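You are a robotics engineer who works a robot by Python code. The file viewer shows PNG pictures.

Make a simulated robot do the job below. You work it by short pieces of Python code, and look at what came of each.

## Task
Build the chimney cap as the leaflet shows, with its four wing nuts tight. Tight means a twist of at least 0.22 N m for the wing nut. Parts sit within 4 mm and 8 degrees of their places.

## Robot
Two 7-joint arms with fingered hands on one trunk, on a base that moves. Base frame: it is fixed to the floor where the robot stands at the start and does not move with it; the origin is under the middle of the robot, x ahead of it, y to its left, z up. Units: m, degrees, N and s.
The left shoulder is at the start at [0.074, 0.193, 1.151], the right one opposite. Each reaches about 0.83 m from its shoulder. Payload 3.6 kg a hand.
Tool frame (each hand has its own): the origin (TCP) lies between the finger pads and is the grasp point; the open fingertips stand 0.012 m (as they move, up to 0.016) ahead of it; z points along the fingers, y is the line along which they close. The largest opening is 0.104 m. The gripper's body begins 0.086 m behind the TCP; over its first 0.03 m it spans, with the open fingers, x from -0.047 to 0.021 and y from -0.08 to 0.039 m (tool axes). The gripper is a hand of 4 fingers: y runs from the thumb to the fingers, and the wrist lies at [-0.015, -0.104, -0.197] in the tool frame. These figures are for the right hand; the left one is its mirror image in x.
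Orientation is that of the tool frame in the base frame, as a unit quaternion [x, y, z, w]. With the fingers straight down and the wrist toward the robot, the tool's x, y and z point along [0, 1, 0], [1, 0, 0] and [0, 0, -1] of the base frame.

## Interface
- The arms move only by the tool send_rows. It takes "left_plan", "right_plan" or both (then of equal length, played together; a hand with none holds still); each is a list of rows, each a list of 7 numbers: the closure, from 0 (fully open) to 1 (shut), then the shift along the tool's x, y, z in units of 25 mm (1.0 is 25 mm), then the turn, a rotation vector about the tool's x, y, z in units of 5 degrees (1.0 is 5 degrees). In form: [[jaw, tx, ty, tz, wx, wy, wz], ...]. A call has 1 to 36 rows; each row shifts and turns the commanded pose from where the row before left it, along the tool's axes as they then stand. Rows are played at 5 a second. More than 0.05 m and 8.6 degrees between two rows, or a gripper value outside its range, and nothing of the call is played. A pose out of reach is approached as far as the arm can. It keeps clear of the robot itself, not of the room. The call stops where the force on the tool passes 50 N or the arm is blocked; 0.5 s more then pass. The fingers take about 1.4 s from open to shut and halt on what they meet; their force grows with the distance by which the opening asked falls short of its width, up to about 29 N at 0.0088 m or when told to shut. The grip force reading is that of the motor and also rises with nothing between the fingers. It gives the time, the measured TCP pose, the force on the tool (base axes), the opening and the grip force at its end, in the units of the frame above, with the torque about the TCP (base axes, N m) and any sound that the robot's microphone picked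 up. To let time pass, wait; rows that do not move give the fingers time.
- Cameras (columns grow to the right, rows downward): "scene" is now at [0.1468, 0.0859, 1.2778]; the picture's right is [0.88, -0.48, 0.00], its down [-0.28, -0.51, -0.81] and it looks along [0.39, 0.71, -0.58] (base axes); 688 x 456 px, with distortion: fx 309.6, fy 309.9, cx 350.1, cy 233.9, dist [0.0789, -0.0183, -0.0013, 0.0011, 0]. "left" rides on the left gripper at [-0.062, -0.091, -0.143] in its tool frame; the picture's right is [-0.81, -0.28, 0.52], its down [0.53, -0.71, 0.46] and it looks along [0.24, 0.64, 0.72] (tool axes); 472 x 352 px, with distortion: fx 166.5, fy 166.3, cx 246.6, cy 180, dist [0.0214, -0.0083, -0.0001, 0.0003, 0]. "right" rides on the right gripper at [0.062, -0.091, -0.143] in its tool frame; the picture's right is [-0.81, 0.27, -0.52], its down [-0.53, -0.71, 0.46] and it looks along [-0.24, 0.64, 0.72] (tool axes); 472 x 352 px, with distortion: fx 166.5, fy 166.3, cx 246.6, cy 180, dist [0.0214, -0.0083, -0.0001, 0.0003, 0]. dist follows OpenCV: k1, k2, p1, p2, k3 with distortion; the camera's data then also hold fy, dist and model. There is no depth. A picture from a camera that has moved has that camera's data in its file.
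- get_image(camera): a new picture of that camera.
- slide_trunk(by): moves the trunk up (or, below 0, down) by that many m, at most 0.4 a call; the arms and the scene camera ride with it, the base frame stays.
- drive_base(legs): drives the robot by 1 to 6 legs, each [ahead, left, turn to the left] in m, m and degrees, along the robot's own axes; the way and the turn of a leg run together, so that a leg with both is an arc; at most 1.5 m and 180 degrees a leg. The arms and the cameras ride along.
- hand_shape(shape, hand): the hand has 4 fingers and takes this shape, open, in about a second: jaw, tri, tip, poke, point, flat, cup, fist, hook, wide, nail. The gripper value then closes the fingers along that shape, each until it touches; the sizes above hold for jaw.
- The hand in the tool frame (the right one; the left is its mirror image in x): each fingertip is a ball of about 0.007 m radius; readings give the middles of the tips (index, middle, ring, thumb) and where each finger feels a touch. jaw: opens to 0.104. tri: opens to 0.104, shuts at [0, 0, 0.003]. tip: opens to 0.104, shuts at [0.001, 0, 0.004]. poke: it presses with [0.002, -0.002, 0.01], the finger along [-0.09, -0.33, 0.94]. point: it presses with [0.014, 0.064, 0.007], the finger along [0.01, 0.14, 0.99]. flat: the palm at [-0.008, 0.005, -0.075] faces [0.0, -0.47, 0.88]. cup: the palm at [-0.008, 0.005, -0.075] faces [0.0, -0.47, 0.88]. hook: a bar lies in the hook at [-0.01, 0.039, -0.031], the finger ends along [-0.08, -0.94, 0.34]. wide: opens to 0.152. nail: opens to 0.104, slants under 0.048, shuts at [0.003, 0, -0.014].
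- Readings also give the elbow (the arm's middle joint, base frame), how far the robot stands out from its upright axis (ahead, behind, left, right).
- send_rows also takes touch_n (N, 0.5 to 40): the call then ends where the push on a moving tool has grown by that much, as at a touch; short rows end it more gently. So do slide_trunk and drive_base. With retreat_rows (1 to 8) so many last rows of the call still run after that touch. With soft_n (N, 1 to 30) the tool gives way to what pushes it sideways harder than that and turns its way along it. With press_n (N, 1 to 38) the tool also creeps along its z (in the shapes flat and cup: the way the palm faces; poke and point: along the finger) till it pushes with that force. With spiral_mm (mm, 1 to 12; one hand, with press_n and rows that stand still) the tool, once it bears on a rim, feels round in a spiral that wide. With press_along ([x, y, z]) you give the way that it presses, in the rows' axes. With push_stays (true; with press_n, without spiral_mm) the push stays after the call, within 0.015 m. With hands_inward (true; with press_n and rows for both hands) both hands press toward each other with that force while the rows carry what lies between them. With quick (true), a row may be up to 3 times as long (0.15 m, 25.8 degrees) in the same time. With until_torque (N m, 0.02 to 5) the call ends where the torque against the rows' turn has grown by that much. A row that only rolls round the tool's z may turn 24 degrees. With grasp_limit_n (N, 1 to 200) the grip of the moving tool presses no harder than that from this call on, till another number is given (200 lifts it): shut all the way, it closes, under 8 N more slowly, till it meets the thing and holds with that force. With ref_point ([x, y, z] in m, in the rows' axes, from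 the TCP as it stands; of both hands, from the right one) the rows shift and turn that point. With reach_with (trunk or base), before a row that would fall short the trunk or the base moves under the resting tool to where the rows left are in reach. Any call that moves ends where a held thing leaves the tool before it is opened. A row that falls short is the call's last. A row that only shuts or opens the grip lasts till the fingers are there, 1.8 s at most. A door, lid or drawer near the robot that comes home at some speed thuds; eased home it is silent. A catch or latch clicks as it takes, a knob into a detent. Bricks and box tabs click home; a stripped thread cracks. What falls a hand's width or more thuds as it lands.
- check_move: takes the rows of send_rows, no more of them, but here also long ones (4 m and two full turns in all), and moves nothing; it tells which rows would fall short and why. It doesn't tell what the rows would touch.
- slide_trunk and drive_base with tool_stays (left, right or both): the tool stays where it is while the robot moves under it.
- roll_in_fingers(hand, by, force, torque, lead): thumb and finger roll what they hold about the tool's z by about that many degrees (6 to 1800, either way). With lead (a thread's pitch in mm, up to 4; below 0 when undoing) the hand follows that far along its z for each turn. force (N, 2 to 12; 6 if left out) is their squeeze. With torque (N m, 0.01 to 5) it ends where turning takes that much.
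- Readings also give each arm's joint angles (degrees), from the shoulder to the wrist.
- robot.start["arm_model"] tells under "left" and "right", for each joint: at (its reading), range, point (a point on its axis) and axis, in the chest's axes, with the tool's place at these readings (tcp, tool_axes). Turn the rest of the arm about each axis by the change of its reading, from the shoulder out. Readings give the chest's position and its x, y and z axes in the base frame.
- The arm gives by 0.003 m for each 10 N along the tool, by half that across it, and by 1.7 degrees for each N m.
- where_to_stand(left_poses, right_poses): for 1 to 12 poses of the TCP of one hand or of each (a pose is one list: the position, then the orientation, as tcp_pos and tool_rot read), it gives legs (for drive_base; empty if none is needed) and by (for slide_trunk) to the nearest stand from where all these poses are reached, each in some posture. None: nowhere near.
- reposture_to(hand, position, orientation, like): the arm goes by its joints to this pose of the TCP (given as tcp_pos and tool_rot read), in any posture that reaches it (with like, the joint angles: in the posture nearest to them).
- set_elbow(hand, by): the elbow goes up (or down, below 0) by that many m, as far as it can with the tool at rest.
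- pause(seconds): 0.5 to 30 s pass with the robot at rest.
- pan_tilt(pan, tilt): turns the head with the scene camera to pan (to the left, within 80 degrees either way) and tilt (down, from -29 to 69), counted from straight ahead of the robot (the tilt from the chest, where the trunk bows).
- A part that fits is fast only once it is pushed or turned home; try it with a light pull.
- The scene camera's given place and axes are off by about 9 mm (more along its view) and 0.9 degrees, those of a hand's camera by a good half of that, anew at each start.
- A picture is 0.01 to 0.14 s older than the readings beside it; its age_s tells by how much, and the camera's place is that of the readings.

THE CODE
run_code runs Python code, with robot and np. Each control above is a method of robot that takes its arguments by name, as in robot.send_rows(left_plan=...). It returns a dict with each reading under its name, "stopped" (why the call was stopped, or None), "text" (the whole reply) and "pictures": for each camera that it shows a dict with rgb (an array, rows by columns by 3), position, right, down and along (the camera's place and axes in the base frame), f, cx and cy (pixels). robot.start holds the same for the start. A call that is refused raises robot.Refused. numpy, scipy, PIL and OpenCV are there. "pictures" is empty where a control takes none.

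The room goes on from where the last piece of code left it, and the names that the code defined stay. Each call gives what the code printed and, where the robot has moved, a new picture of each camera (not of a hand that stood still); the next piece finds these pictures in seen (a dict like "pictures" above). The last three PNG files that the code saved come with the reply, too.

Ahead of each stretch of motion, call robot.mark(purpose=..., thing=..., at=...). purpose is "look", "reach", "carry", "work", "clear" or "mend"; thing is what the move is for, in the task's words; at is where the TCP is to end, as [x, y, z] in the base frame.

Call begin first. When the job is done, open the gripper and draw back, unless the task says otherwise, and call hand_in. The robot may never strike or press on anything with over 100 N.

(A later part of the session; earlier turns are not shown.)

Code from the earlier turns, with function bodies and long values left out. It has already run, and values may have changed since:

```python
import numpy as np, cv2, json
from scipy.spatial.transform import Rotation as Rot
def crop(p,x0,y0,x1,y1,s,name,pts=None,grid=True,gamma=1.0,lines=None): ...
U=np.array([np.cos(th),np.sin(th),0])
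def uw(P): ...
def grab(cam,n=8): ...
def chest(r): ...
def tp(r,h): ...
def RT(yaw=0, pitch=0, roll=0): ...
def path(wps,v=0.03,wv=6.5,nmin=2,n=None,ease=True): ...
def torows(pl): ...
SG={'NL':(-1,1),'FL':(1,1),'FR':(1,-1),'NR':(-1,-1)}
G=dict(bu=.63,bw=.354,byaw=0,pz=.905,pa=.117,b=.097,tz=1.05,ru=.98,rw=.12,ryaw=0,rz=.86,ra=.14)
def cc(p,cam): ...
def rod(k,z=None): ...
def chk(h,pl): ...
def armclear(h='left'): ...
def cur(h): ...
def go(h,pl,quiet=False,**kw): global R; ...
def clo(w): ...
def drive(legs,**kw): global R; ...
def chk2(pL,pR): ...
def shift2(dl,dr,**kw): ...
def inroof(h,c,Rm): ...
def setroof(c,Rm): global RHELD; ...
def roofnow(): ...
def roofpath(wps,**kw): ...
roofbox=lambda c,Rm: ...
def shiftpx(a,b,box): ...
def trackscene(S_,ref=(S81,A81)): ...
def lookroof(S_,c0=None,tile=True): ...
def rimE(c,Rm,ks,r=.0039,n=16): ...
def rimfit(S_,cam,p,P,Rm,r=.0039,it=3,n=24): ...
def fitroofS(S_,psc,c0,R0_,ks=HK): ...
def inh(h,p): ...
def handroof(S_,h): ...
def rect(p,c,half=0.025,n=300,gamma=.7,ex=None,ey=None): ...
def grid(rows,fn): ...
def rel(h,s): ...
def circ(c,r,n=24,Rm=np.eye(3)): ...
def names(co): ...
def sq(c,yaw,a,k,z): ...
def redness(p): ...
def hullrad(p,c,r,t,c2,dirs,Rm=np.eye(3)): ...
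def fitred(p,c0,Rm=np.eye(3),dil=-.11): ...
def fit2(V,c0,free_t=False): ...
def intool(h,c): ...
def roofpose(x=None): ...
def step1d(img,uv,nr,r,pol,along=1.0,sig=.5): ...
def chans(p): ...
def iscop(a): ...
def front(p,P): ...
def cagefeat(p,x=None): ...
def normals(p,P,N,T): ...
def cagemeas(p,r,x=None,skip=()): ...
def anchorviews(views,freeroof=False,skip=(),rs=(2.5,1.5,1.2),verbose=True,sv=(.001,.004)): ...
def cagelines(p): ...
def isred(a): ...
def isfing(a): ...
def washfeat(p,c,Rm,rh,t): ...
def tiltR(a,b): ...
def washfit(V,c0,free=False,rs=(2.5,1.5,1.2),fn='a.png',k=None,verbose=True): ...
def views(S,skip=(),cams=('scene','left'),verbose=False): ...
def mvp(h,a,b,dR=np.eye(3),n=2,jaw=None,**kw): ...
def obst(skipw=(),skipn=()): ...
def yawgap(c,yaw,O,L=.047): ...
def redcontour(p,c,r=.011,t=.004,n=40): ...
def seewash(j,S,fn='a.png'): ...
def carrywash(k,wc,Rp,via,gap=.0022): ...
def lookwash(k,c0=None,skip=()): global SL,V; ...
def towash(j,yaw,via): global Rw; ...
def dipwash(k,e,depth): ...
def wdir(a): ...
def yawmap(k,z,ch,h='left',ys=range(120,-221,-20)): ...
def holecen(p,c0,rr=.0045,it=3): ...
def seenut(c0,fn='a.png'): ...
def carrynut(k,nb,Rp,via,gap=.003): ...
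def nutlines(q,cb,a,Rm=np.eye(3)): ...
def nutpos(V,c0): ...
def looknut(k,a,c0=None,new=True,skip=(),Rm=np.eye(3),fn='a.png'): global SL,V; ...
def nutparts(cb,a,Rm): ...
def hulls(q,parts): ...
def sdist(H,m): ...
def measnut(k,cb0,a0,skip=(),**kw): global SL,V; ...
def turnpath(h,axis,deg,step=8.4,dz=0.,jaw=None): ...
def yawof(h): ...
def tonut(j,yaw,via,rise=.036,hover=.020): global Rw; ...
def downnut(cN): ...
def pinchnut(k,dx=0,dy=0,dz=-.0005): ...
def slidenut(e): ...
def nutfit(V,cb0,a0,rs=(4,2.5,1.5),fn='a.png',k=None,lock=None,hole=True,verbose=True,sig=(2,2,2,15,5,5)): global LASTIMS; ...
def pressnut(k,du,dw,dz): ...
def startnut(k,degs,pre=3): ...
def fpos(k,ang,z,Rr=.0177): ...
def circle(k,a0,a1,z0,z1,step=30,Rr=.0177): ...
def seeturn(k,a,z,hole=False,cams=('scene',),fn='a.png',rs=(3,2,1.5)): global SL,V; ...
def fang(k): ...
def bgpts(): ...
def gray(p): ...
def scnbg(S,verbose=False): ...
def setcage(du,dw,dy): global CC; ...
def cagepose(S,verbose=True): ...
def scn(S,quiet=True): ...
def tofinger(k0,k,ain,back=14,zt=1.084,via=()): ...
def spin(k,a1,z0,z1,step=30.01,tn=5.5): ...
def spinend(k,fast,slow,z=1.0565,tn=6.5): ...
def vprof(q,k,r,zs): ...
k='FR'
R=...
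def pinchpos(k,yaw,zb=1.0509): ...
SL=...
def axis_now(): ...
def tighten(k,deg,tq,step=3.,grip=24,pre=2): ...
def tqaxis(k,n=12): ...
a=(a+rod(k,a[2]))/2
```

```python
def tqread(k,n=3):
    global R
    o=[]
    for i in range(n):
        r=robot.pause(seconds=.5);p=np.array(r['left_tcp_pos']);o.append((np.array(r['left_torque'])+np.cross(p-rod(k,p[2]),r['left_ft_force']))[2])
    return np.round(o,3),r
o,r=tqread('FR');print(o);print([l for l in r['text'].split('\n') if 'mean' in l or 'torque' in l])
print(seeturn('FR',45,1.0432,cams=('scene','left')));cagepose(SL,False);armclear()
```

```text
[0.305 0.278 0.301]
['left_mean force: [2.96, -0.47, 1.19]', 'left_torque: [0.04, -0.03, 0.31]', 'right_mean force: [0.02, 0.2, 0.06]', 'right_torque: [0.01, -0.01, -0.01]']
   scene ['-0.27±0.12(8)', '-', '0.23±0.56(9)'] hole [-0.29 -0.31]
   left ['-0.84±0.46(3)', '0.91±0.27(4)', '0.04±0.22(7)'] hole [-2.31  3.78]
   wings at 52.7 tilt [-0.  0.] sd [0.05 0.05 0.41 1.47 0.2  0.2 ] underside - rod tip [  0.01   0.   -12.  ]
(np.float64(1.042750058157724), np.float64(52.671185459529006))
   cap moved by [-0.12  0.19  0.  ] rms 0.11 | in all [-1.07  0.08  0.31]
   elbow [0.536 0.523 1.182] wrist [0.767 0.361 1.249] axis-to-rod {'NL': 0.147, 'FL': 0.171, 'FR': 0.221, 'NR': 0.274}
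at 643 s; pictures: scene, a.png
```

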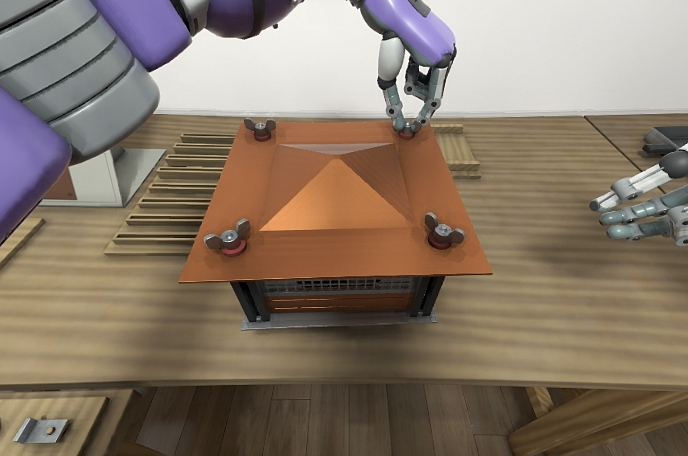

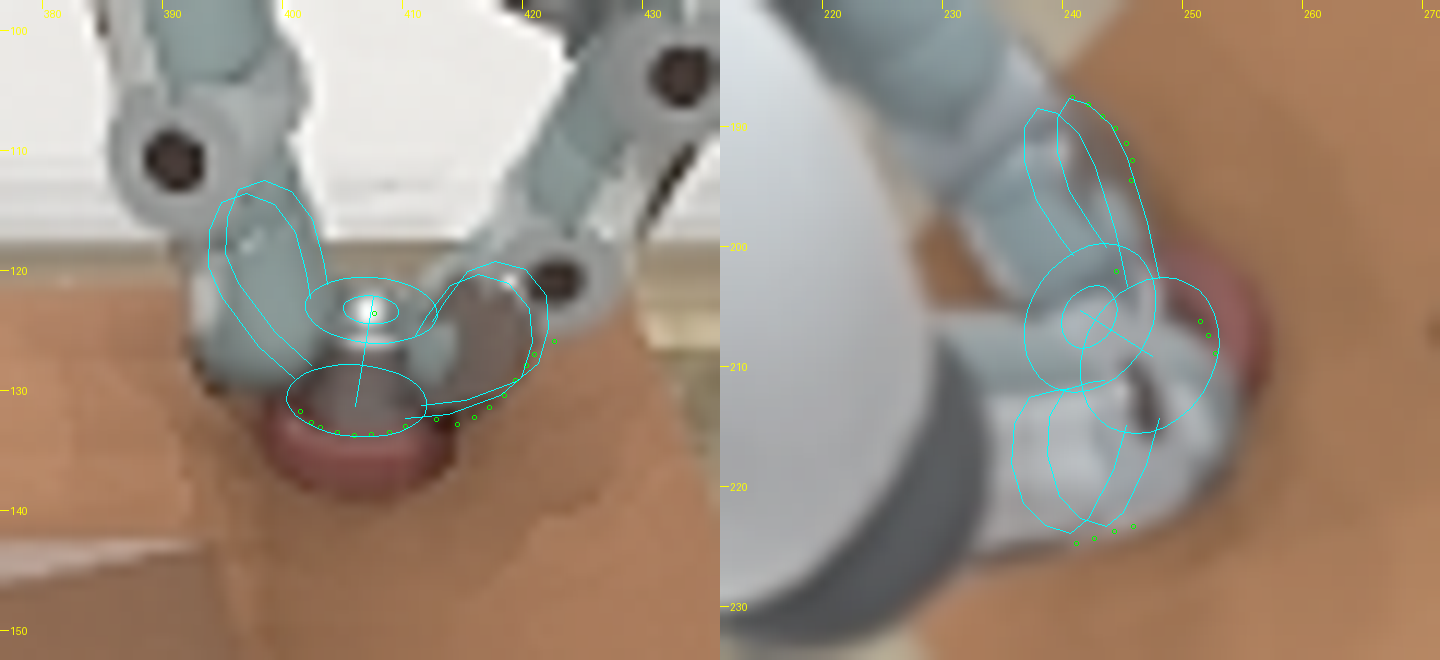

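```python
JO=clo(.028)
def release(k,back=20):
    a=axis_now();a=(a+rod(k,a[2]))/2
    return turnpath('left',a,-back,step=8.,jaw=JO)
def nextnut(k0,k,y,zt=1.092,back=20,hover=1.070):
    pl=release(k0,back);p1,R1,_=pl[-1]
    y1=yawof('left')+back
    wps=[(p1,R1,JO),(np.r_[p1[:2],1.079],R1,JO)]
    tg=pinchpos(k,y,hover);n=max(2,int(abs(y-y1)//60)+2)
    for s in np.linspace(.12,.88,n):
        wps.append((np.r_[(p1+(tg-p1)*s)[:2],zt],RT(y1+(y-y1)*s),JO))
    wps.append((tg,RT(y),JO))
    return pl+path(wps,v=.028,wv=7.6)[1:]
pl=nextnut('FR','NL',-97);print(len(pl),np.round([uw(p[0]) for p in pl],3))
r=chk('left',pl)
if 'every row is in reach' in r['text']:
    robot.mark(purpose='reach',thing='wing nut',at=[float(x) for x in pinchpos('NL',-97)])
    go('left',pl);print(R['left_fingertips']);armclear()
    print(seeturn('NL',132,1.0432,cams=('scene','left')));cagepose(SL,False)
```

```text
18 [[0.719 0.267 1.053]
 [0.719 0.267 1.053]
 [0.719 0.267 1.053]
 [0.719 0.267 1.053]
 [0.719 0.267 1.053]
 [0.719 0.267 1.067]
 [0.717 0.269 1.083]
 [0.696 0.287 1.092]
 [0.677 0.304 1.092]
 [0.658 0.322 1.092]
 [0.637 0.34  1.092]
 [0.617 0.358 1.092]
 [0.597 0.376 1.092]
 [0.577 0.393 1.092]
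 [0.558 0.41  1.092]
 [0.54  0.427 1.092]
 [0.527 0.439 1.081]
 [0.519 0.445 1.073]]
   CHECK: every row is in reach
t=646.6 stop=None left uw=[0.5202 0.4482 1.075 ] F(uwz)=[-0.7 -0.5 -0.2] T=[-0.01  0.01 -0.03] w=0.0305 ff=0.1 q=[119.9, 59.6, -66.2, 120.9, 122.7, -79.1, -31.4]
[[0.0, 0.0218, 0.0038], [0.0095, -0.004, -0.0468], [0.0252, -0.007, -0.0551], [-0.0004, -0.0219, 0.003]]
   elbow [0.406 0.778 1.166] wrist [0.547 0.549 1.273] axis-to-rod {'NL': 0.243, 'FL': 0.287, 'FR': 0.397, 'NR': 0.366}
   scene ['-0.11±0.22(19)', '0.02±0.35(29)', '0.04±0.42(12)'] hole [-2.93  0.54]
   left ['-0.32±0.36(7)', '-0.25±0.27(6)', '0.38±0.47(14)'] hole [-0.12 -0.27]
   wings at 127.8 tilt [0.1 0.1] sd [0.06 0.1  0.15 0.56 0.26 0.21] underside - rod tip [  0.03  -0.08 -11.16]
(np.float64(1.0435932609617402), np.float64(127.75992209277533))
   cap moved by [ 0.66 -0.83  0.08] rms 0.04 | in all [-0.41 -0.75  0.39]
at 647 s; pictures: scene, left, a.png
```

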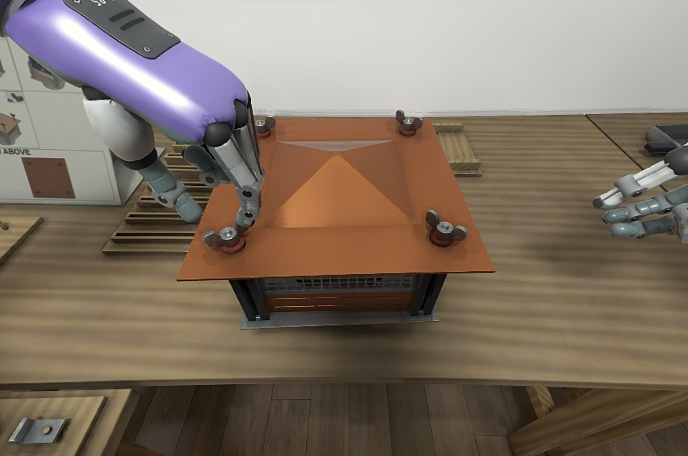

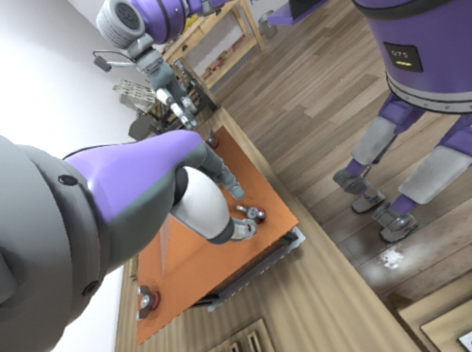

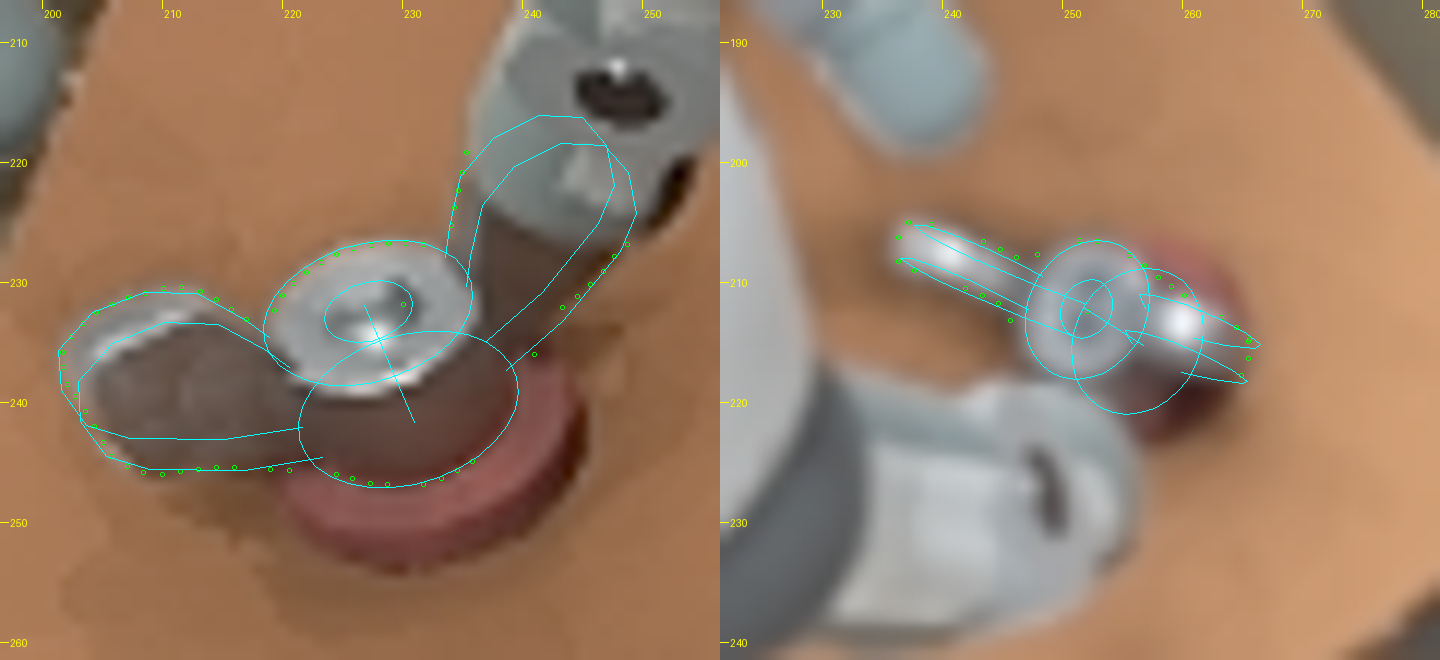

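```python
tc=np.array([-.0003,.0003,.0036])
def gripnut(k,y,lim=8):
    global SL
    pl=path([cur('left'),(pinchpos(k,y,1.060),RT(y),JO),(pinchpos(k,y,1.0507),RT(y),JO)],v=.009,n=4)
    robot.mark(purpose='reach',thing='wing nut',at=[float(x) for x in pl[-1][0]])
    go('left',pl,touch_n=3);print(R['left_fingertips'])
    if R['stopped'] is not None: return False
    go('left',[[1,0,0,0,0,0,0]],grasp_limit_n=lim);print(R['left_fingertips'],'axis off',((uw(axis_now())-uw(rod(k)))*1e3).round(1))
    return True
k='NL'
if gripnut(k,-100,lim=29):
    a=axis_now();a=(a+rod(k,a[2]))/2
    for d in(85,95,105,115):
        print(d,end='');chk('left',turnpath('left',a,d,step=4,jaw=1.))
```

```text
t=647.9 stop=None left uw=[0.5204 0.4455 1.054 ] F(uwz)=[0.3 0.5 0. ] T=[ 0.01 -0.01 -0.04] w=0.0305 ff=0.1 q=[116.9, 59.5, -67.0, 121.8, 121.1, -77.9, -34.4]
[[0.0, 0.0218, 0.0038], [0.0095, -0.004, -0.0468], [0.0252, -0.007, -0.0551], [-0.0004, -0.0219, 0.003]]
t=649.8 stop=None left uw=[0.5202 0.4454 1.054 ] F(uwz)=[-1.4  0.6  0.2] T=[-0.04  0.03 -0.04] w=0.0093 ff=28.9 q=[116.8, 59.5, -67.0, 121.9, 121.2, -77.9, -34.4]
    left_mean force: [-0.21, 0.05, 0.1]
    left_touch: [[0.0006, 0.0076, 0.0036], -, -, [0.0005, -0.0074, 0.0019]]
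[[-0.0023, 0.0099, 0.0042], [0.0081, -0.0033, -0.0533], [0.0244, -0.0076, -0.0613], [0.0017, -0.011, 0.0015]] axis off [ 0.6  1.2 -3.4]
85   CHECK: every row is in reach
95   CHECK: every row is in reach
105   CHECK: every row is in reach
115   CHECK: every row is in reach
at 650 s; pictures: scene, left
```

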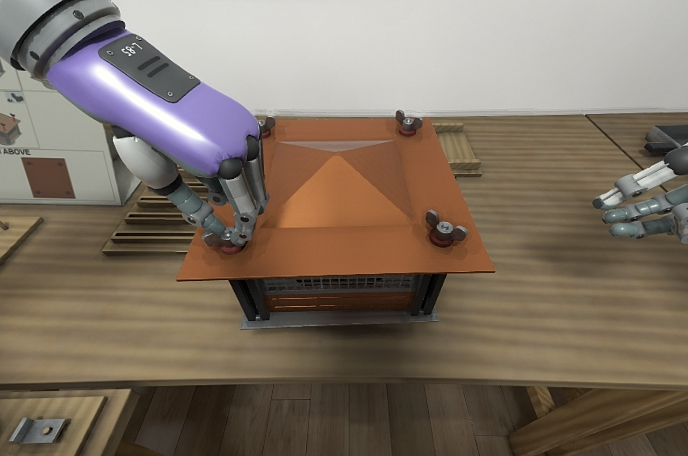

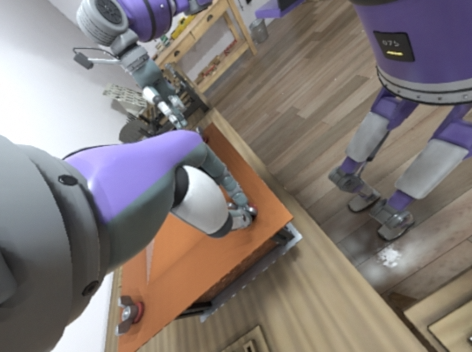

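```python
a=axis_now();a=(a+rod(k,a[2]))/2
dg=115
for d in(122,130):
    print(d,end='')
    if 'every row is in reach' in chk('left',turnpath('left',a,d,step=4,jaw=1.))['text']: dg=d-5
def tighten(k,deg,tq,step=4.,grip=29,pre=0):
    a=axis_now();a=(a+rod(k,a[2]))/2;y0=yawof('left')
    pl=turnpath('left',a,deg,step=step,jaw=1.)
    r=robot.check_move(left_plan=torows(pl))
    if 'every row is in reach' not in r['text']: print(r['text'][:300]);return
    robot.mark(purpose='work',thing='wing nut',at=[float(x) for x in pl[-1][0]])
    go('left',[[1,0,0,0,0,0,0]]*pre+torows(pl),press_n=3,until_torque=tq,grasp_limit_n=grip)
    print(R['left_fingertips'],'yaw',round(y0,1),'->',round(yawof('left'),1));armclear()
tighten('NL',dg,0.30)
print(seeturn('NL',128-90,1.0432,cams=('scene','left'),rs=(5,3,2,1.5)));cagepose(SL,False)
```

```text
122   CHECK: every row is in reach
130   CHECK: every row is in reach
t=657.6 stop=None left uw=[0.5213 0.4486 1.0524] F(uwz)=[3.8 6.1 1.6] T=[ 0.06 -0.01  0.18] w=0.0085 ff=28.8 q=[142.0, 27.1, -99.2, 106.5, 131.0, -116.5, -142.8]
    left_touch: [[-0.0021, 0.0024, 0.0029], -, -, [0.0055, -0.0048, 0.0009]]
[[-0.002, 0.0058, 0.0022], [0.0092, -0.0017, -0.0597], [0.0246, -0.0035, -0.0651], [0.0024, -0.0087, 0.0012]] yaw -100.0 -> 135.0
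   elbow [0.494 0.639 1.26 ] wrist [0.582 0.363 1.249] axis-to-rod {'NL': 0.201, 'FL': 0.245, 'FR': 0.256, 'NR': 0.229}
   scene ['-', '-0.26±0.74(9)', '0.14±0.00(1)'] hole [-4.38  3.78]
   left ['0.21±0.45(4)', '0.17±0.28(7)', '-'] hole [-1.07  5.26]
   wings at 91.2 tilt [-0.  0.] sd [0.05 0.05 0.35 1.09 0.2  0.2 ] underside - rod tip [  0.01   0.   -13.18]
(np.float64(1.041577493576309), np.float64(91.16814402352827))
   cap moved by [-2.09  0.32  1.8 ] rms 0.10 | in all [-2.49 -0.43  2.19]
at 658 s; pictures: scene, left, a.png
```

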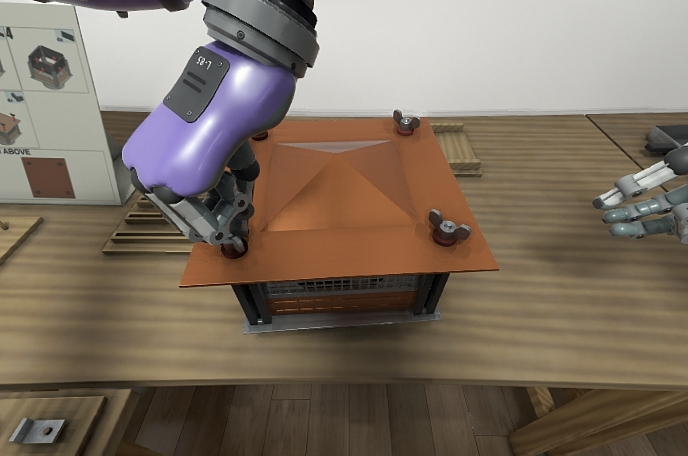

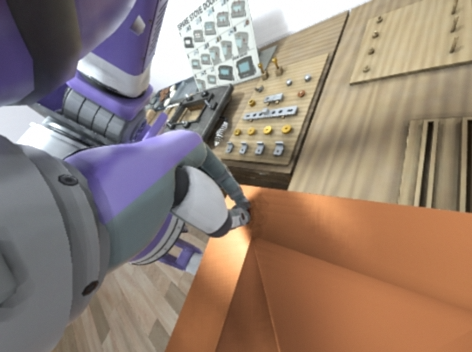

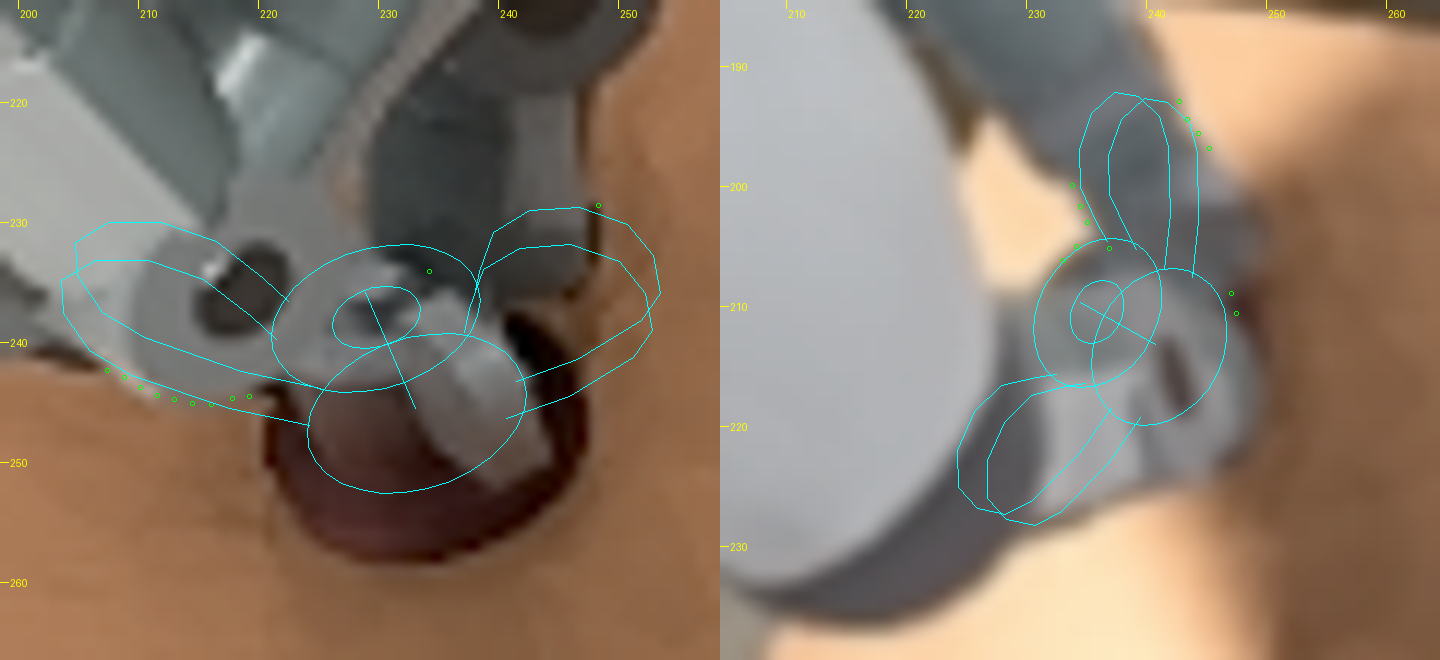

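```python
crop(SL['scene'],185,190,285,275,10,'a.png',gamma=.6);crop(SL['left'],195,165,285,245,10,'b.png',gamma=.8)
pT,Rt,_=cur('left');print('rod in tool',(Rt.T@(rod('NL')-pT)*1e3).round(1))
print(R['text'][:600])
```

```text
rod in tool [10.2  0.4 -2.4]
clock: 657.6
left_tcp_pos: [0.3541, 0.5896, 1.0524]
left_tool_rot: [-0.525, 0.851, 0.0, 0.001]
left_ft_force: [1.7, 7.0, 1.6]
left_torque: [0.06, 0.01, 0.18]
left_width: 0.0085
left_finger_force: 28.8
left_shape: tip
left_fingertips: [[-0.002, 0.0058, 0.0022], [0.0092, -0.0017, -0.0597], [0.0246, -0.0035, -0.0651], [0.0024, -0.0087, 0.0012]]
left_touch: [[-0.0021, 0.0024, 0.0029], -, -, [0.0055, -0.0048, 0.0009]]
left_joint angles: [142.0, 27.1, -99.2, 106.5, 131.0, -116.5, -142.8]
left_elbow: [0.2692, 0.7619, 1.2625]
right_tcp_pos: [0.5175, 0.2494, 1.0312]
right_tool_rot: [0.907, 0.175, 0.002
at 658 s; pictures: a.png, b.png
```

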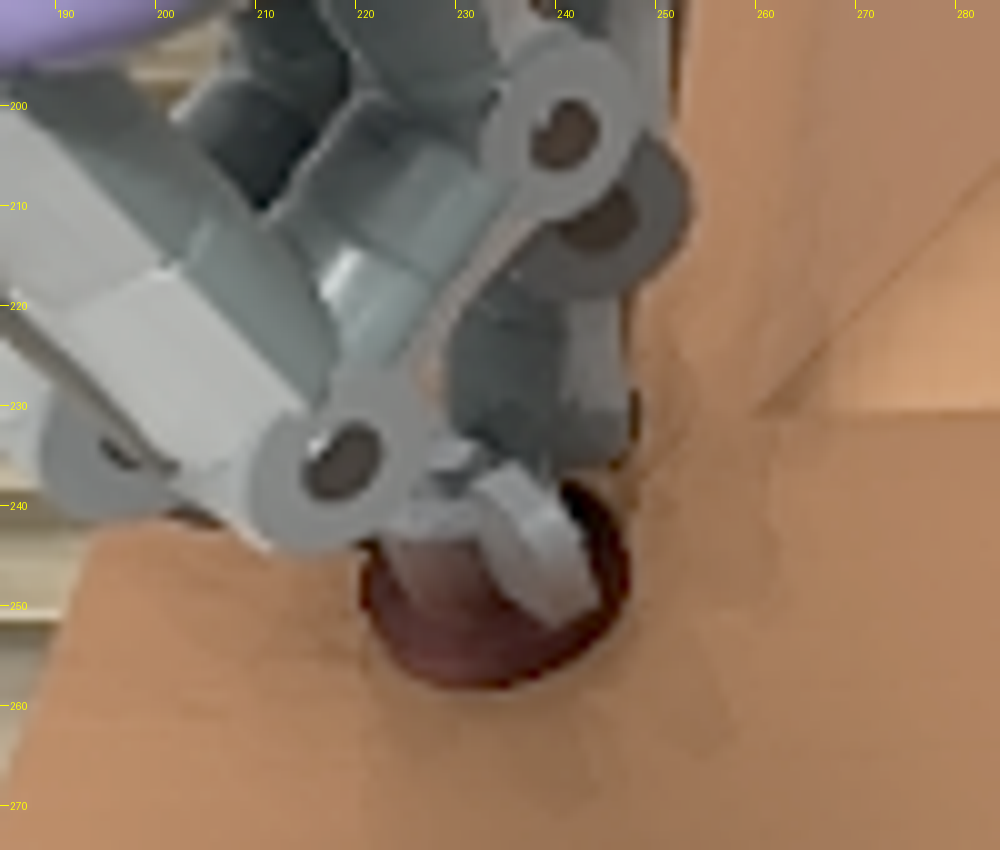

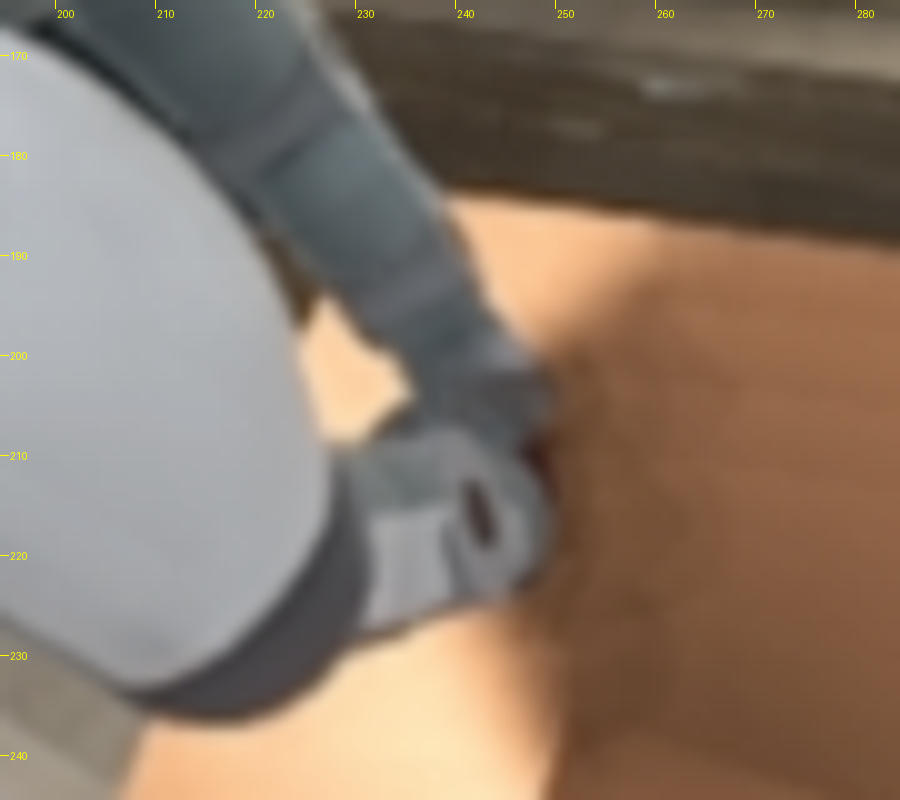

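```python
p0,R0,_=cur('left');y=-113
wps=[(p0,R0,JO),(np.r_[p0[:2],1.074],R0,JO),(pinchpos(k,-205,1.078),RT(-205),JO),(pinchpos(k,-160,1.078),RT(-160),JO),(pinchpos(k,y,1.074),RT(y),JO)]
pl=path(wps,v=.014,wv=8.0);rows=[[JO,0,0,0,0,0,0]]+torows(pl)
r=robot.check_move(left_plan=rows);print(len(rows),r['text'][:100])
if 'every row is in reach' in r['text']:
    robot.mark(purpose='mend',thing='wing nut',at=[float(x) for x in pinchpos(k,y)])
    go('left',rows);print(R['left_fingertips'])
    SL={c:grab(c,10) for c in('scene','left')};cagepose(SL,False)
    print(seeturn('NL',20,1.0432,cams=('scene','left'),rs=(5,3,2,1.5)))
```

```text
19 every row is in reach
left fingertips at the last pose, as now bent (base frame): [[0.347, 0.571, 1.
t=662.7 stop=None left uw=[0.5115 0.4368 1.0781] F(uwz)=[ 0.3  1.  -0.2] T=[-0.01  0.    0.02] w=0.0302 ff=0.1 q=[147.8, 56.0, -100.6, 116.9, 140.1, -72.3, -56.0]
[[0.0003, 0.0218, 0.0029], [0.008, -0.0035, -0.048], [0.0247, -0.0061, -0.056], [0.0012, -0.0223, 0.0032]]
   cap moved by [ 0.23 -0.25 -0.02] rms 0.10 | in all [-2.26 -0.69  2.17]
   scene ['0.03±0.36(27)', '0.02±0.25(23)', '-0.01±0.10(3)'] hole [-1.25 -1.66]
   left ['-0.45±0.28(3)', '-0.46±0.38(8)', '0.16±0.58(20)'] hole [-0.32 -1.32]
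   wings at 45.5 tilt [0.2 0.2] sd [0.06 0.11 0.23 0.41 0.27 0.27] underside - rod tip [  0.03  -0.14 -10.86]
(np.float64(1.0438950308376758), np.float64(45.52228760092753))
at 663 s; pictures: scene, left, a.png
```

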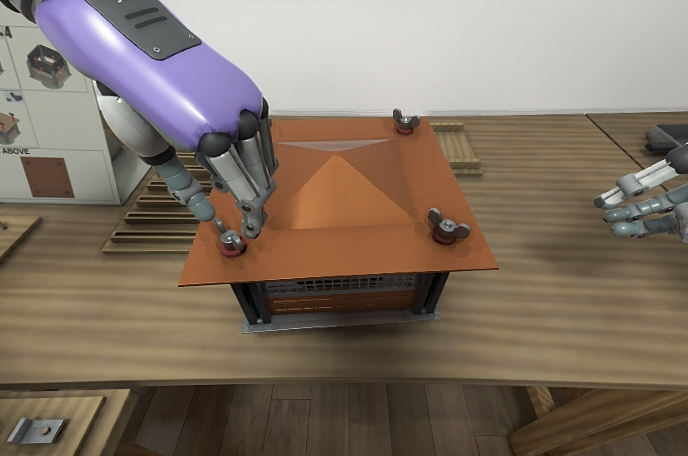

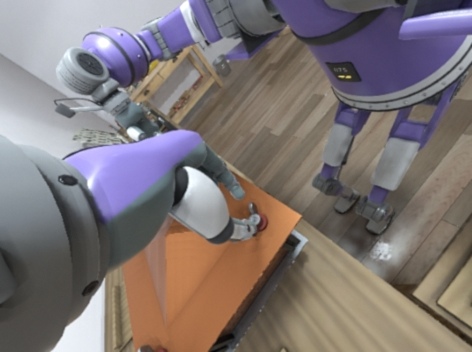

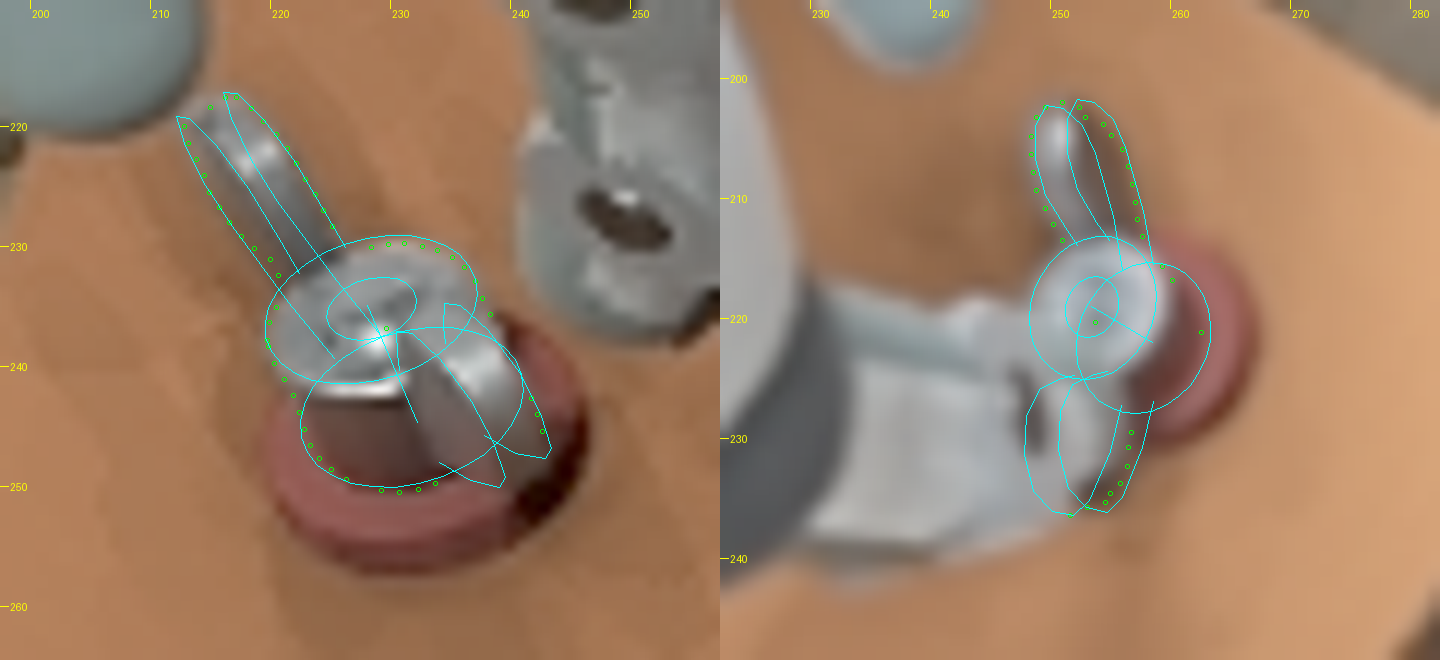

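```python
def gripnut(k,y,lim=24,pre=None):
    global SL
    wps=[cur('left')]+([(pinchpos(k,y,pre),RT(y),JO)] if pre else [])+[(pinchpos(k,y,1.060),RT(y),JO),(pinchpos(k,y,1.0507),RT(y),JO)]
    pl=path(wps,v=.009,wv=8,ease=False)
    robot.mark(purpose='reach',thing='wing nut',at=[float(x) for x in pl[-1][0]])
    go('left',pl,touch_n=3);print(R['left_fingertips'])
    if R['stopped'] is not None: return False
    go('left',[[1,0,0,0,0,0,0]],grasp_limit_n=lim);print(R['left_fingertips'],'axis off',((uw(axis_now())-uw(rod(k)))*1e3).round(1))
    return True
print(uw(rod(k)),uw(cur('left')[0]))
gripnut('NL',-87,pre=1.072)
```

```text
[0.5141 0.4414 1.0548] [0.5129 0.4393 1.0779]
t=664.6 stop=None left uw=[0.514  0.4391 1.0538] F(uwz)=[-1.  -0.3  0. ] T=[ 0.01 -0.    0.  ] w=0.0302 ff=0.2 q=[147.1, 63.9, -101.5, 127.8, 124.2, -59.8, -27.5]
[[0.0003, 0.0218, 0.0029], [0.008, -0.0035, -0.048], [0.0247, -0.0061, -0.056], [0.0012, -0.0223, 0.0032]]
t=666.7 stop=None left uw=[0.5137 0.4391 1.0535] F(uwz)=[-1.2 -1.   0.3] T=[-0.05 -0.02  0.03] w=0.0098 ff=18.2 q=[147.1, 64.0, -101.5, 127.9, 124.1, -59.7, -27.4]
    left_mean force: [-0.24, -0.15, 0.12]
    left_touch: [[-0.0006, 0.0047, 0.0039], -, -, [0.0012, -0.0105, 0.0031]]
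[[-0.0016, 0.0082, 0.0042], [0.0075, -0.0029, -0.0521], [0.0246, -0.0071, -0.0609], [-0.0006, -0.0139, 0.0031]] axis off [-1.1  2.2 -4.3]
at 667 s; pictures: scene, left
```

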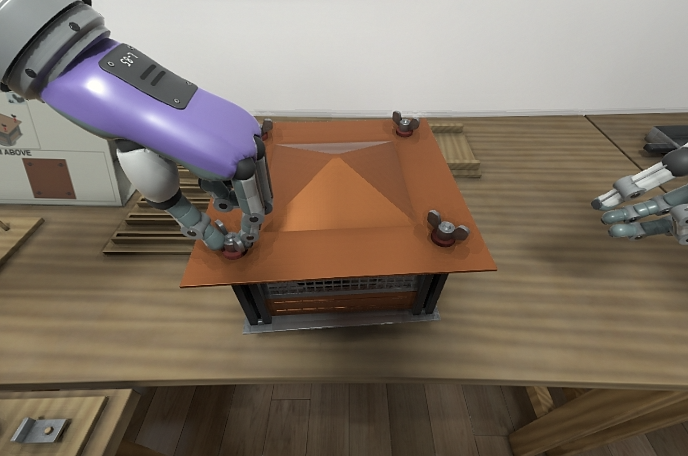

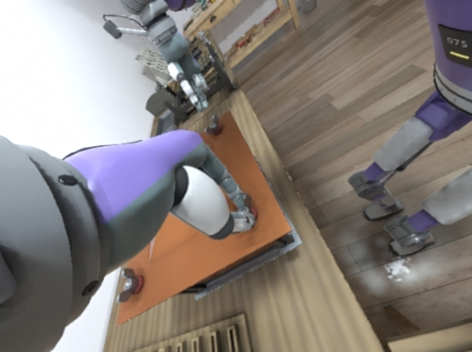

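```python
def axis_tool(k):
    f=np.array(R['left_fingertips']);m=(f[0]+f[3])/2;pm,Rm=tp(R,'left');r=Rm.T@(rod(k,pm[2]-m[2])-pm)
    return np.array([(m[0]+r[0])/2,.75*m[1]+.25*r[1],m[2]]),m,r
def tighten(k,deg,tq,step=3.,grip=24,pre=0,at=None):
    t,m,r_=axis_tool(k);print('axis',(t*1e3).round(1),(m*1e3).round(1),(r_*1e3).round(1));t=t if at is None else at
    pT,Rt,_=cur('left');a=pT+Rt@t;y0=yawof('left')
    pl=turnpath('left',a,deg,step=step,jaw=1.)
    r=robot.check_move(left_plan=torows(pl))
    if 'every row is in reach' not in r['text']: print(r['text'][:300]);return
    robot.mark(purpose='work',thing='wing nut',at=[float(x) for x in pl[-1][0]])
    go('left',[[1,0,0,0,0,0,0]]*pre+torows(pl),press_n=3,until_torque=tq,grasp_limit_n=grip)
    print(R['left_fingertips'],'yaw',round(y0,1),'->',round(yawof('left'),1));armclear()
tighten('NL',100,0.30)
print(tqread('NL',2)[0])
SL={c:grab(c,10) for c in('scene','left')};cagepose(SL,False)
print(seeturn('NL',yawof('left')+180-22,1.0432,cams=('scene','left'),rs=(4,3,2,1.5)))
```

```text
axis [-0.3 -2.7  3.6] [-1.1 -2.8  3.6] [ 0.6 -2.3  3.6]
t=676.9 stop=stopped in row 35 (left hand): the torque grew by the amount asked; the commanded pose is now the measured one left uw=[0.5125 0.4413 1.0529] F(uwz)=[-0.1 -0.1  1.3] T=[-0.02  0.01  0.35] w=0.0024 ff=23.7 q=[128.8, 34.7, -84.8, 103.4, 136.7, -111.7, -105.8]
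    left_touch: [[-0.0035, 0.0049, 0.004], -, -, [-0.0013, -0.01, 0.0022]]
[[-0.0011, 0.0067, 0.0037], [0.0081, -0.002, -0.0579], [0.0252, -0.0044, -0.0658], [-0.0027, -0.0127, 0.0028]] yaw -87.1 -> 174.0
   elbow [0.494 0.675 1.203] wrist [0.616 0.417 1.25 ] axis-to-rod {'NL': 0.199, 'FL': 0.216, 'FR': 0.267, 'NR': 0.27}
[0.351 0.38 ]
   cap moved by [-0.23  0.5   0.02] rms 0.09 | in all [-2.49 -0.18  2.19]
   scene ['-', '0.04±0.59(2)', '-0.23±0.66(8)'] hole [-4.03  0.83]
   left ['0.11±0.09(2)', '0.53±0.42(5)', '-0.18±0.00(1)'] hole [-4.61  3.  ]
   wings at 326.0 tilt [0.  0.1] sd [0.05 0.05 0.47 1.93 0.2  0.21] underside - rod tip [  0.01  -0.   -10.79]
(np.float64(1.0439620174104312), np.float64(326.01802157662974))
at 678 s; pictures: scene, left, a.png
```

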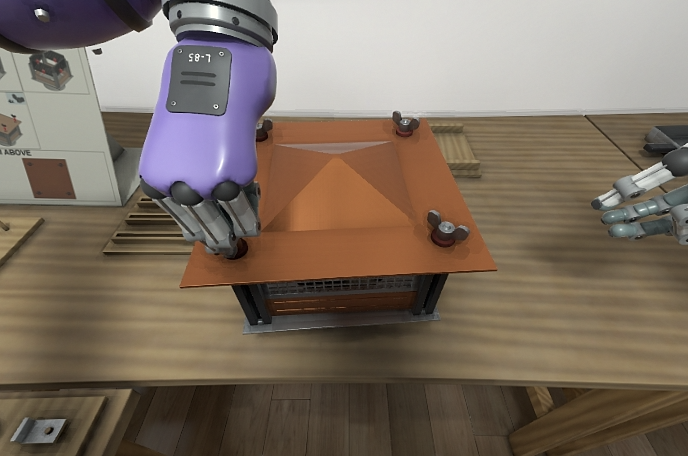

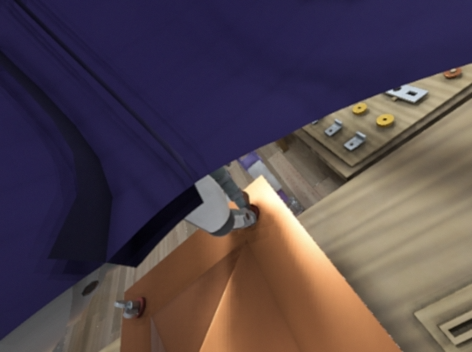

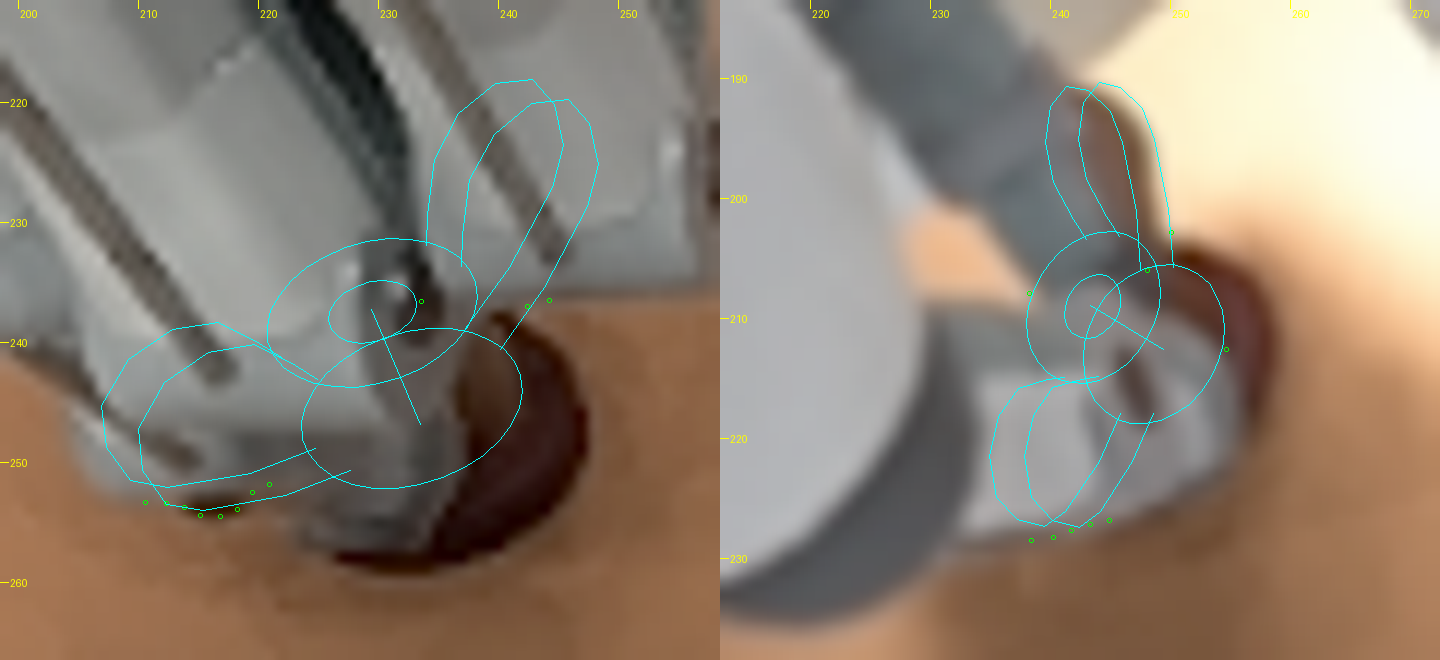

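```python
def pose7(p,Rm): return [float(x) for x in p]+[float(x) for x in Rot.from_matrix(Rm).as_quat()]
for k_,ys in(('NR',(-83,-150,-215)),('NR',(-83,-150,-225)),('FL',(-45,-110,-150)),('FL',(-45,-110,-170)),('FL',(-45,-110,-190))):
    r=robot.where_to_stand(left_poses=[pose7(pinchpos(k_,y),RT(y)) for y in ys]);print(k_,ys,r['text'][:200])
q=scnbg(SL,False)
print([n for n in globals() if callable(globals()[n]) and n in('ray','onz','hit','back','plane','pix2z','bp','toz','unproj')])
def rayz(q,u,v,z):
    import cv2
    K=np.array([[q['f'],0,q['cx']],[0,q.get('fy',q['f']),q['cy']],[0,0,1]]);x,y=cv2.undistortPoints(np.array([[[u,v]]],float),K,np.array(q['dist'],float))[0,0]
    d=x*np.array(q['right'])+y*np.array(q['down'])+np.array(q['along']);o=np.array(q['position']);return o+d*(z-o[2])/d[2],o,d
print(G)
for nm,(u,v) in dict(leaf_br=(122,204),leaf_bl=(2,203),edge=(344,383),foot=(165,149)).items():
    print(nm,uw(rayz(q,u,v,G.get('z0',0.90))[0]))
for z in(1.05,1.1,1.15,1.2):print('leaf top',z,uw(rayz(q,77,8,z)[0]))
print(uw(np.array(R['chest position'])),uw(np.array(q['position'])))
```

```text
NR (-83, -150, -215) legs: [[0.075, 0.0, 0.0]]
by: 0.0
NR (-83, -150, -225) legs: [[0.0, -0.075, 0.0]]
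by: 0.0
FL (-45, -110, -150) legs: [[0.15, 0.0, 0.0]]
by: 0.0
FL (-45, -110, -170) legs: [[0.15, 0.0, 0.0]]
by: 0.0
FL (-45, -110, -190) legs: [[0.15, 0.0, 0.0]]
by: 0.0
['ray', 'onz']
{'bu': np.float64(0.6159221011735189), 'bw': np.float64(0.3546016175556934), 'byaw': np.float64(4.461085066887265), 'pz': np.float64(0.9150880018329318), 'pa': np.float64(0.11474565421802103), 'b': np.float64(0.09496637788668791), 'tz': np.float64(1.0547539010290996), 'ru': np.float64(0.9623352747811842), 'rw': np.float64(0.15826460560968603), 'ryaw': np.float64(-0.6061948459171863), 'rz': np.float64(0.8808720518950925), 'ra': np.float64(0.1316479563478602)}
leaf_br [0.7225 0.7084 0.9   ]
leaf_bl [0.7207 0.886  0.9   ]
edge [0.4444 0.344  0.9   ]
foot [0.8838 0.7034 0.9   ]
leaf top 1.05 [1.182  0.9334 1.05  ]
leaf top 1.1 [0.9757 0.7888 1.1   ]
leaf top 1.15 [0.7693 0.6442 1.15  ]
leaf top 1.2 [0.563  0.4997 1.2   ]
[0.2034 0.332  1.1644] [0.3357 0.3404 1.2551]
at 678 s; pictures: scene
```

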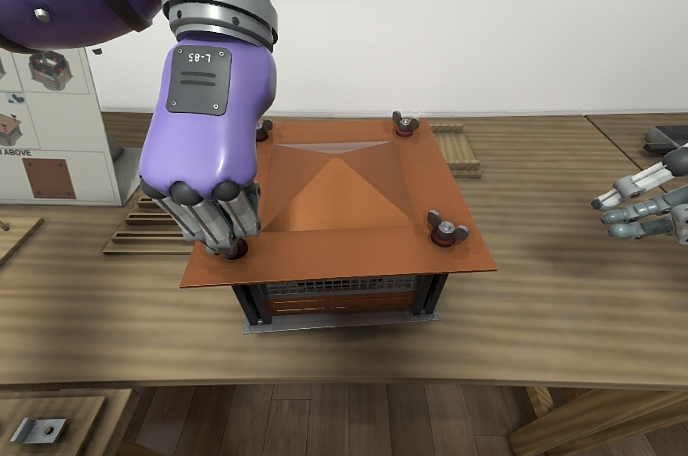

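```python
ch=chest(R)
for d in(0,.08,.11,.14):
    c2=(ch[0]+U*d,)+tuple(ch[1:]);print(d)
    yawmap('FL',1.054,c2,ys=(-45,-80,-120,-140,-155,-170,-185,-200));yawmap('NR',1.054,c2,ys=(-83,-120,-160,-185,-200,-215,-230))
```

```text
0
FL -45:13(101,97,-60,7) -80:14(83,126,-68,-45) -120:15(58,139,-95,-88) -140:10(44,137,-110,-108) -155:3(35,154,-115,-131) -170:- -185:- -200:-
NR -83:14(117,101,-56,8) -120:13(101,127,-68,-43) -160:14(83,138,-91,-83) -185:12(74,136,-107,-103) -200:10(72,134,-114,-115) -215:8(71,140,-113,-135) -230:8(72,138,-114,-150)
0.08
FL -45:9(120,94,-60,19) -80:11(106,123,-63,-34) -120:14(87,136,-87,-75) -140:14(79,138,-99,-92) -155:11(75,138,-106,-105) -170:9(72,136,-113,-118) -185:8(72,138,-114,-135) -200:7(73,137,-115,-151)
NR -83:13(132,92,-63,27) -120:12(118,121,-62,-28) -160:13(102,139,-81,-72) -185:14(94,140,-96,-90) -200:12(91,139,-103,-102) -215:12(89,135,-112,-111) -230:11(89,135,-114,-125)
0.11
FL -45:8(127,93,-60,23) -80:10(113,122,-61,-30) -120:13(96,136,-84,-71) -140:14(89,139,-95,-89) -155:12(85,139,-103,-101) -170:11(83,135,-111,-111) -185:10(82,135,-114,-126) -200:8(83,137,-113,-143)
NR -83:13(137,89,-65,35) -120:13(123,119,-60,-21) -160:12(108,138,-77,-67) -185:12(100,140,-92,-86) -200:13(97,140,-99,-97) -215:12(95,137,-109,-106) -230:12(94,135,-114,-117)
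0.14
FL -45:7(133,93,-61,26) -80:9(120,122,-60,-27) -120:13(104,136,-82,-68) -140:13(97,140,-92,-85) -155:13(94,138,-102,-95) -170:12(92,137,-108,-107) -185:11(91,136,-113,-118) -200:10(92,135,-115,-133)
NR -83:13(141,87,-68,42) -120:13(129,116,-58,-14) -160:12(113,137,-74,-62) -185:12(105,140,-88,-81) -200:14(102,141,-96,-93) -215:13(100,138,-105,-101) -230:12(99,137,-111,-112)
at 678 s; pictures: none, as the robot has not moved
```

```python
pl=release('NL',20);p1,R1,_=pl[-1];y1=-166.;y=-45
tg=pinchpos('FL',y,1.096)-U*.10
wps=[(p1,R1,JO),(np.r_[p1[:2],1.079],R1,JO)]+[(np.r_[(p1+(tg-p1)*s)[:2],z],RT(y1+(y-y1)*s),JO) for s,z in((.15,1.09),(.5,1.097))]+[(tg,RT(y),JO)]
pl=pl+path(wps,v=.02,wv=8.)[1:];print(len(pl),yawof('left'))
r=chk('left',pl)
if 'every row is in reach' in r['text']:
    robot.mark(purpose='reach',thing='wing nut',at=[float(x) for x in pinchpos('FL',y)])
    go('left',pl);armclear()
    S0={c:grab(c,10) for c in('scene','left')};cagepose(S0,False)
    def seenrod(S,k,cam,skip=tuple(SG),verbose=False):
        q0=cc(S[cam],cam);qa=anchorviews({'s':q0},skip=skip,rs=(7,5,3,2,1.2),sv=(.008,.012),verbose=verbose)[0]['s']
        M=lambda q:np.array([q['right'],q['down'],q['along']]).T
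        return np.array(q0['position'])+M(q0)@M(qa).T@(rod(k)-np.array(qa['position']))
    for cam in('scene','left'): print(cam,[((uw(seenrod(S0,k_,cam))-uw(rod(k_)))*1e3).round(1) for k_ in('FL','NR')])
    print(seeturn('NL',-34,1.0432,cams=('scene',)))
    drive([[.10,0,0]]);armclear()
    S1={c:grab(c,10) for c in('scene','left')}
    for cam in('scene','left'): print(cam,[((uw(seenrod(S1,k_,cam,verbose=(k_=='FL')))-uw(rod(k_)))*1e3).round(1) for k_ in('FL','NR')])
```

```text
23 174.03824417462505
   CHECK: every row is in reach
t=682.7 stop=None left uw=[0.6037 0.4561 1.1005] F(uwz)=[ 0.  -0.2 -0.1] T=[-0.   -0.01  0.02] w=0.0307 ff=0.0 q=[150.7, 60.2, -98.6, 120.8, 102.0, -62.4, 18.2]
   elbow [0.382 0.779 1.245] wrist [0.54  0.542 1.297] axis-to-rod {'NL': 0.263, 'FL': 0.304, 'FR': 0.407, 'NR': 0.378}
   cap moved by [ 0.57 -0.11 -0.05] rms 0.04 | in all [-1.93 -0.3   2.15]
scene [array([ 0.2, -0.9, -0.5]), array([ 0. , -0.7, -0.7])]
left [array([ 1.5, -0.6,  1. ]), array([ 1.9, -1. ,  1.2])]
   scene ['-0.13±0.16(21)', '-0.00±0.28(22)', '0.16±0.38(21)'] hole [-8.37  3.42]
   wings at -30.2 tilt [0.  0.1] sd [0.05 0.05 0.15 0.58 0.19 0.22] underside - rod tip [  0.01  -0.02 -11.62]
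(np.float64(1.0431382518378334), np.float64(-30.17626242930005))
684.2 None [0.1347, 0.3903, 17.7] [0.2504 0.3283 0.    ] chest [0.3061 0.332  1.1637]
left [0.7051 0.4549 1.0997] [0.7045 0.4545 1.0999]
right [0.6714 0.0743 1.0301] [0.671  0.0741 1.0303]
   elbow [0.485 0.779 1.244] wrist [0.643 0.541 1.296] axis-to-rod {'NL': 0.228, 'FL': 0.263, 'FR': 0.373, 'NR': 0.353}
   s rms 0.09 e0v:0.02(30) e1:-0.02(30) e2:-0.01(27) e3:-0.02(30) | dv [-1.3 -0.6 -0.6] [-0.04  0.05 -0.12] dil [-0.08  0.    0.18]
scene [array([ 0.2, -1.1, -0.5]), array([ 0., -1., -1.])]
   s rms 0.11 e1:0.00(22) e2:-0.00(26) e3:-0.01(24) | dv [ 1.1 -0.6 -0.2] [-0.21  0.03 -0.22] dil [0. 0. 0.]
left [array([1.4, 0.4, 0.5]), array([0.5, 1.1, 0. ])]
at 684 s; pictures: scene, right, left, a.png
```

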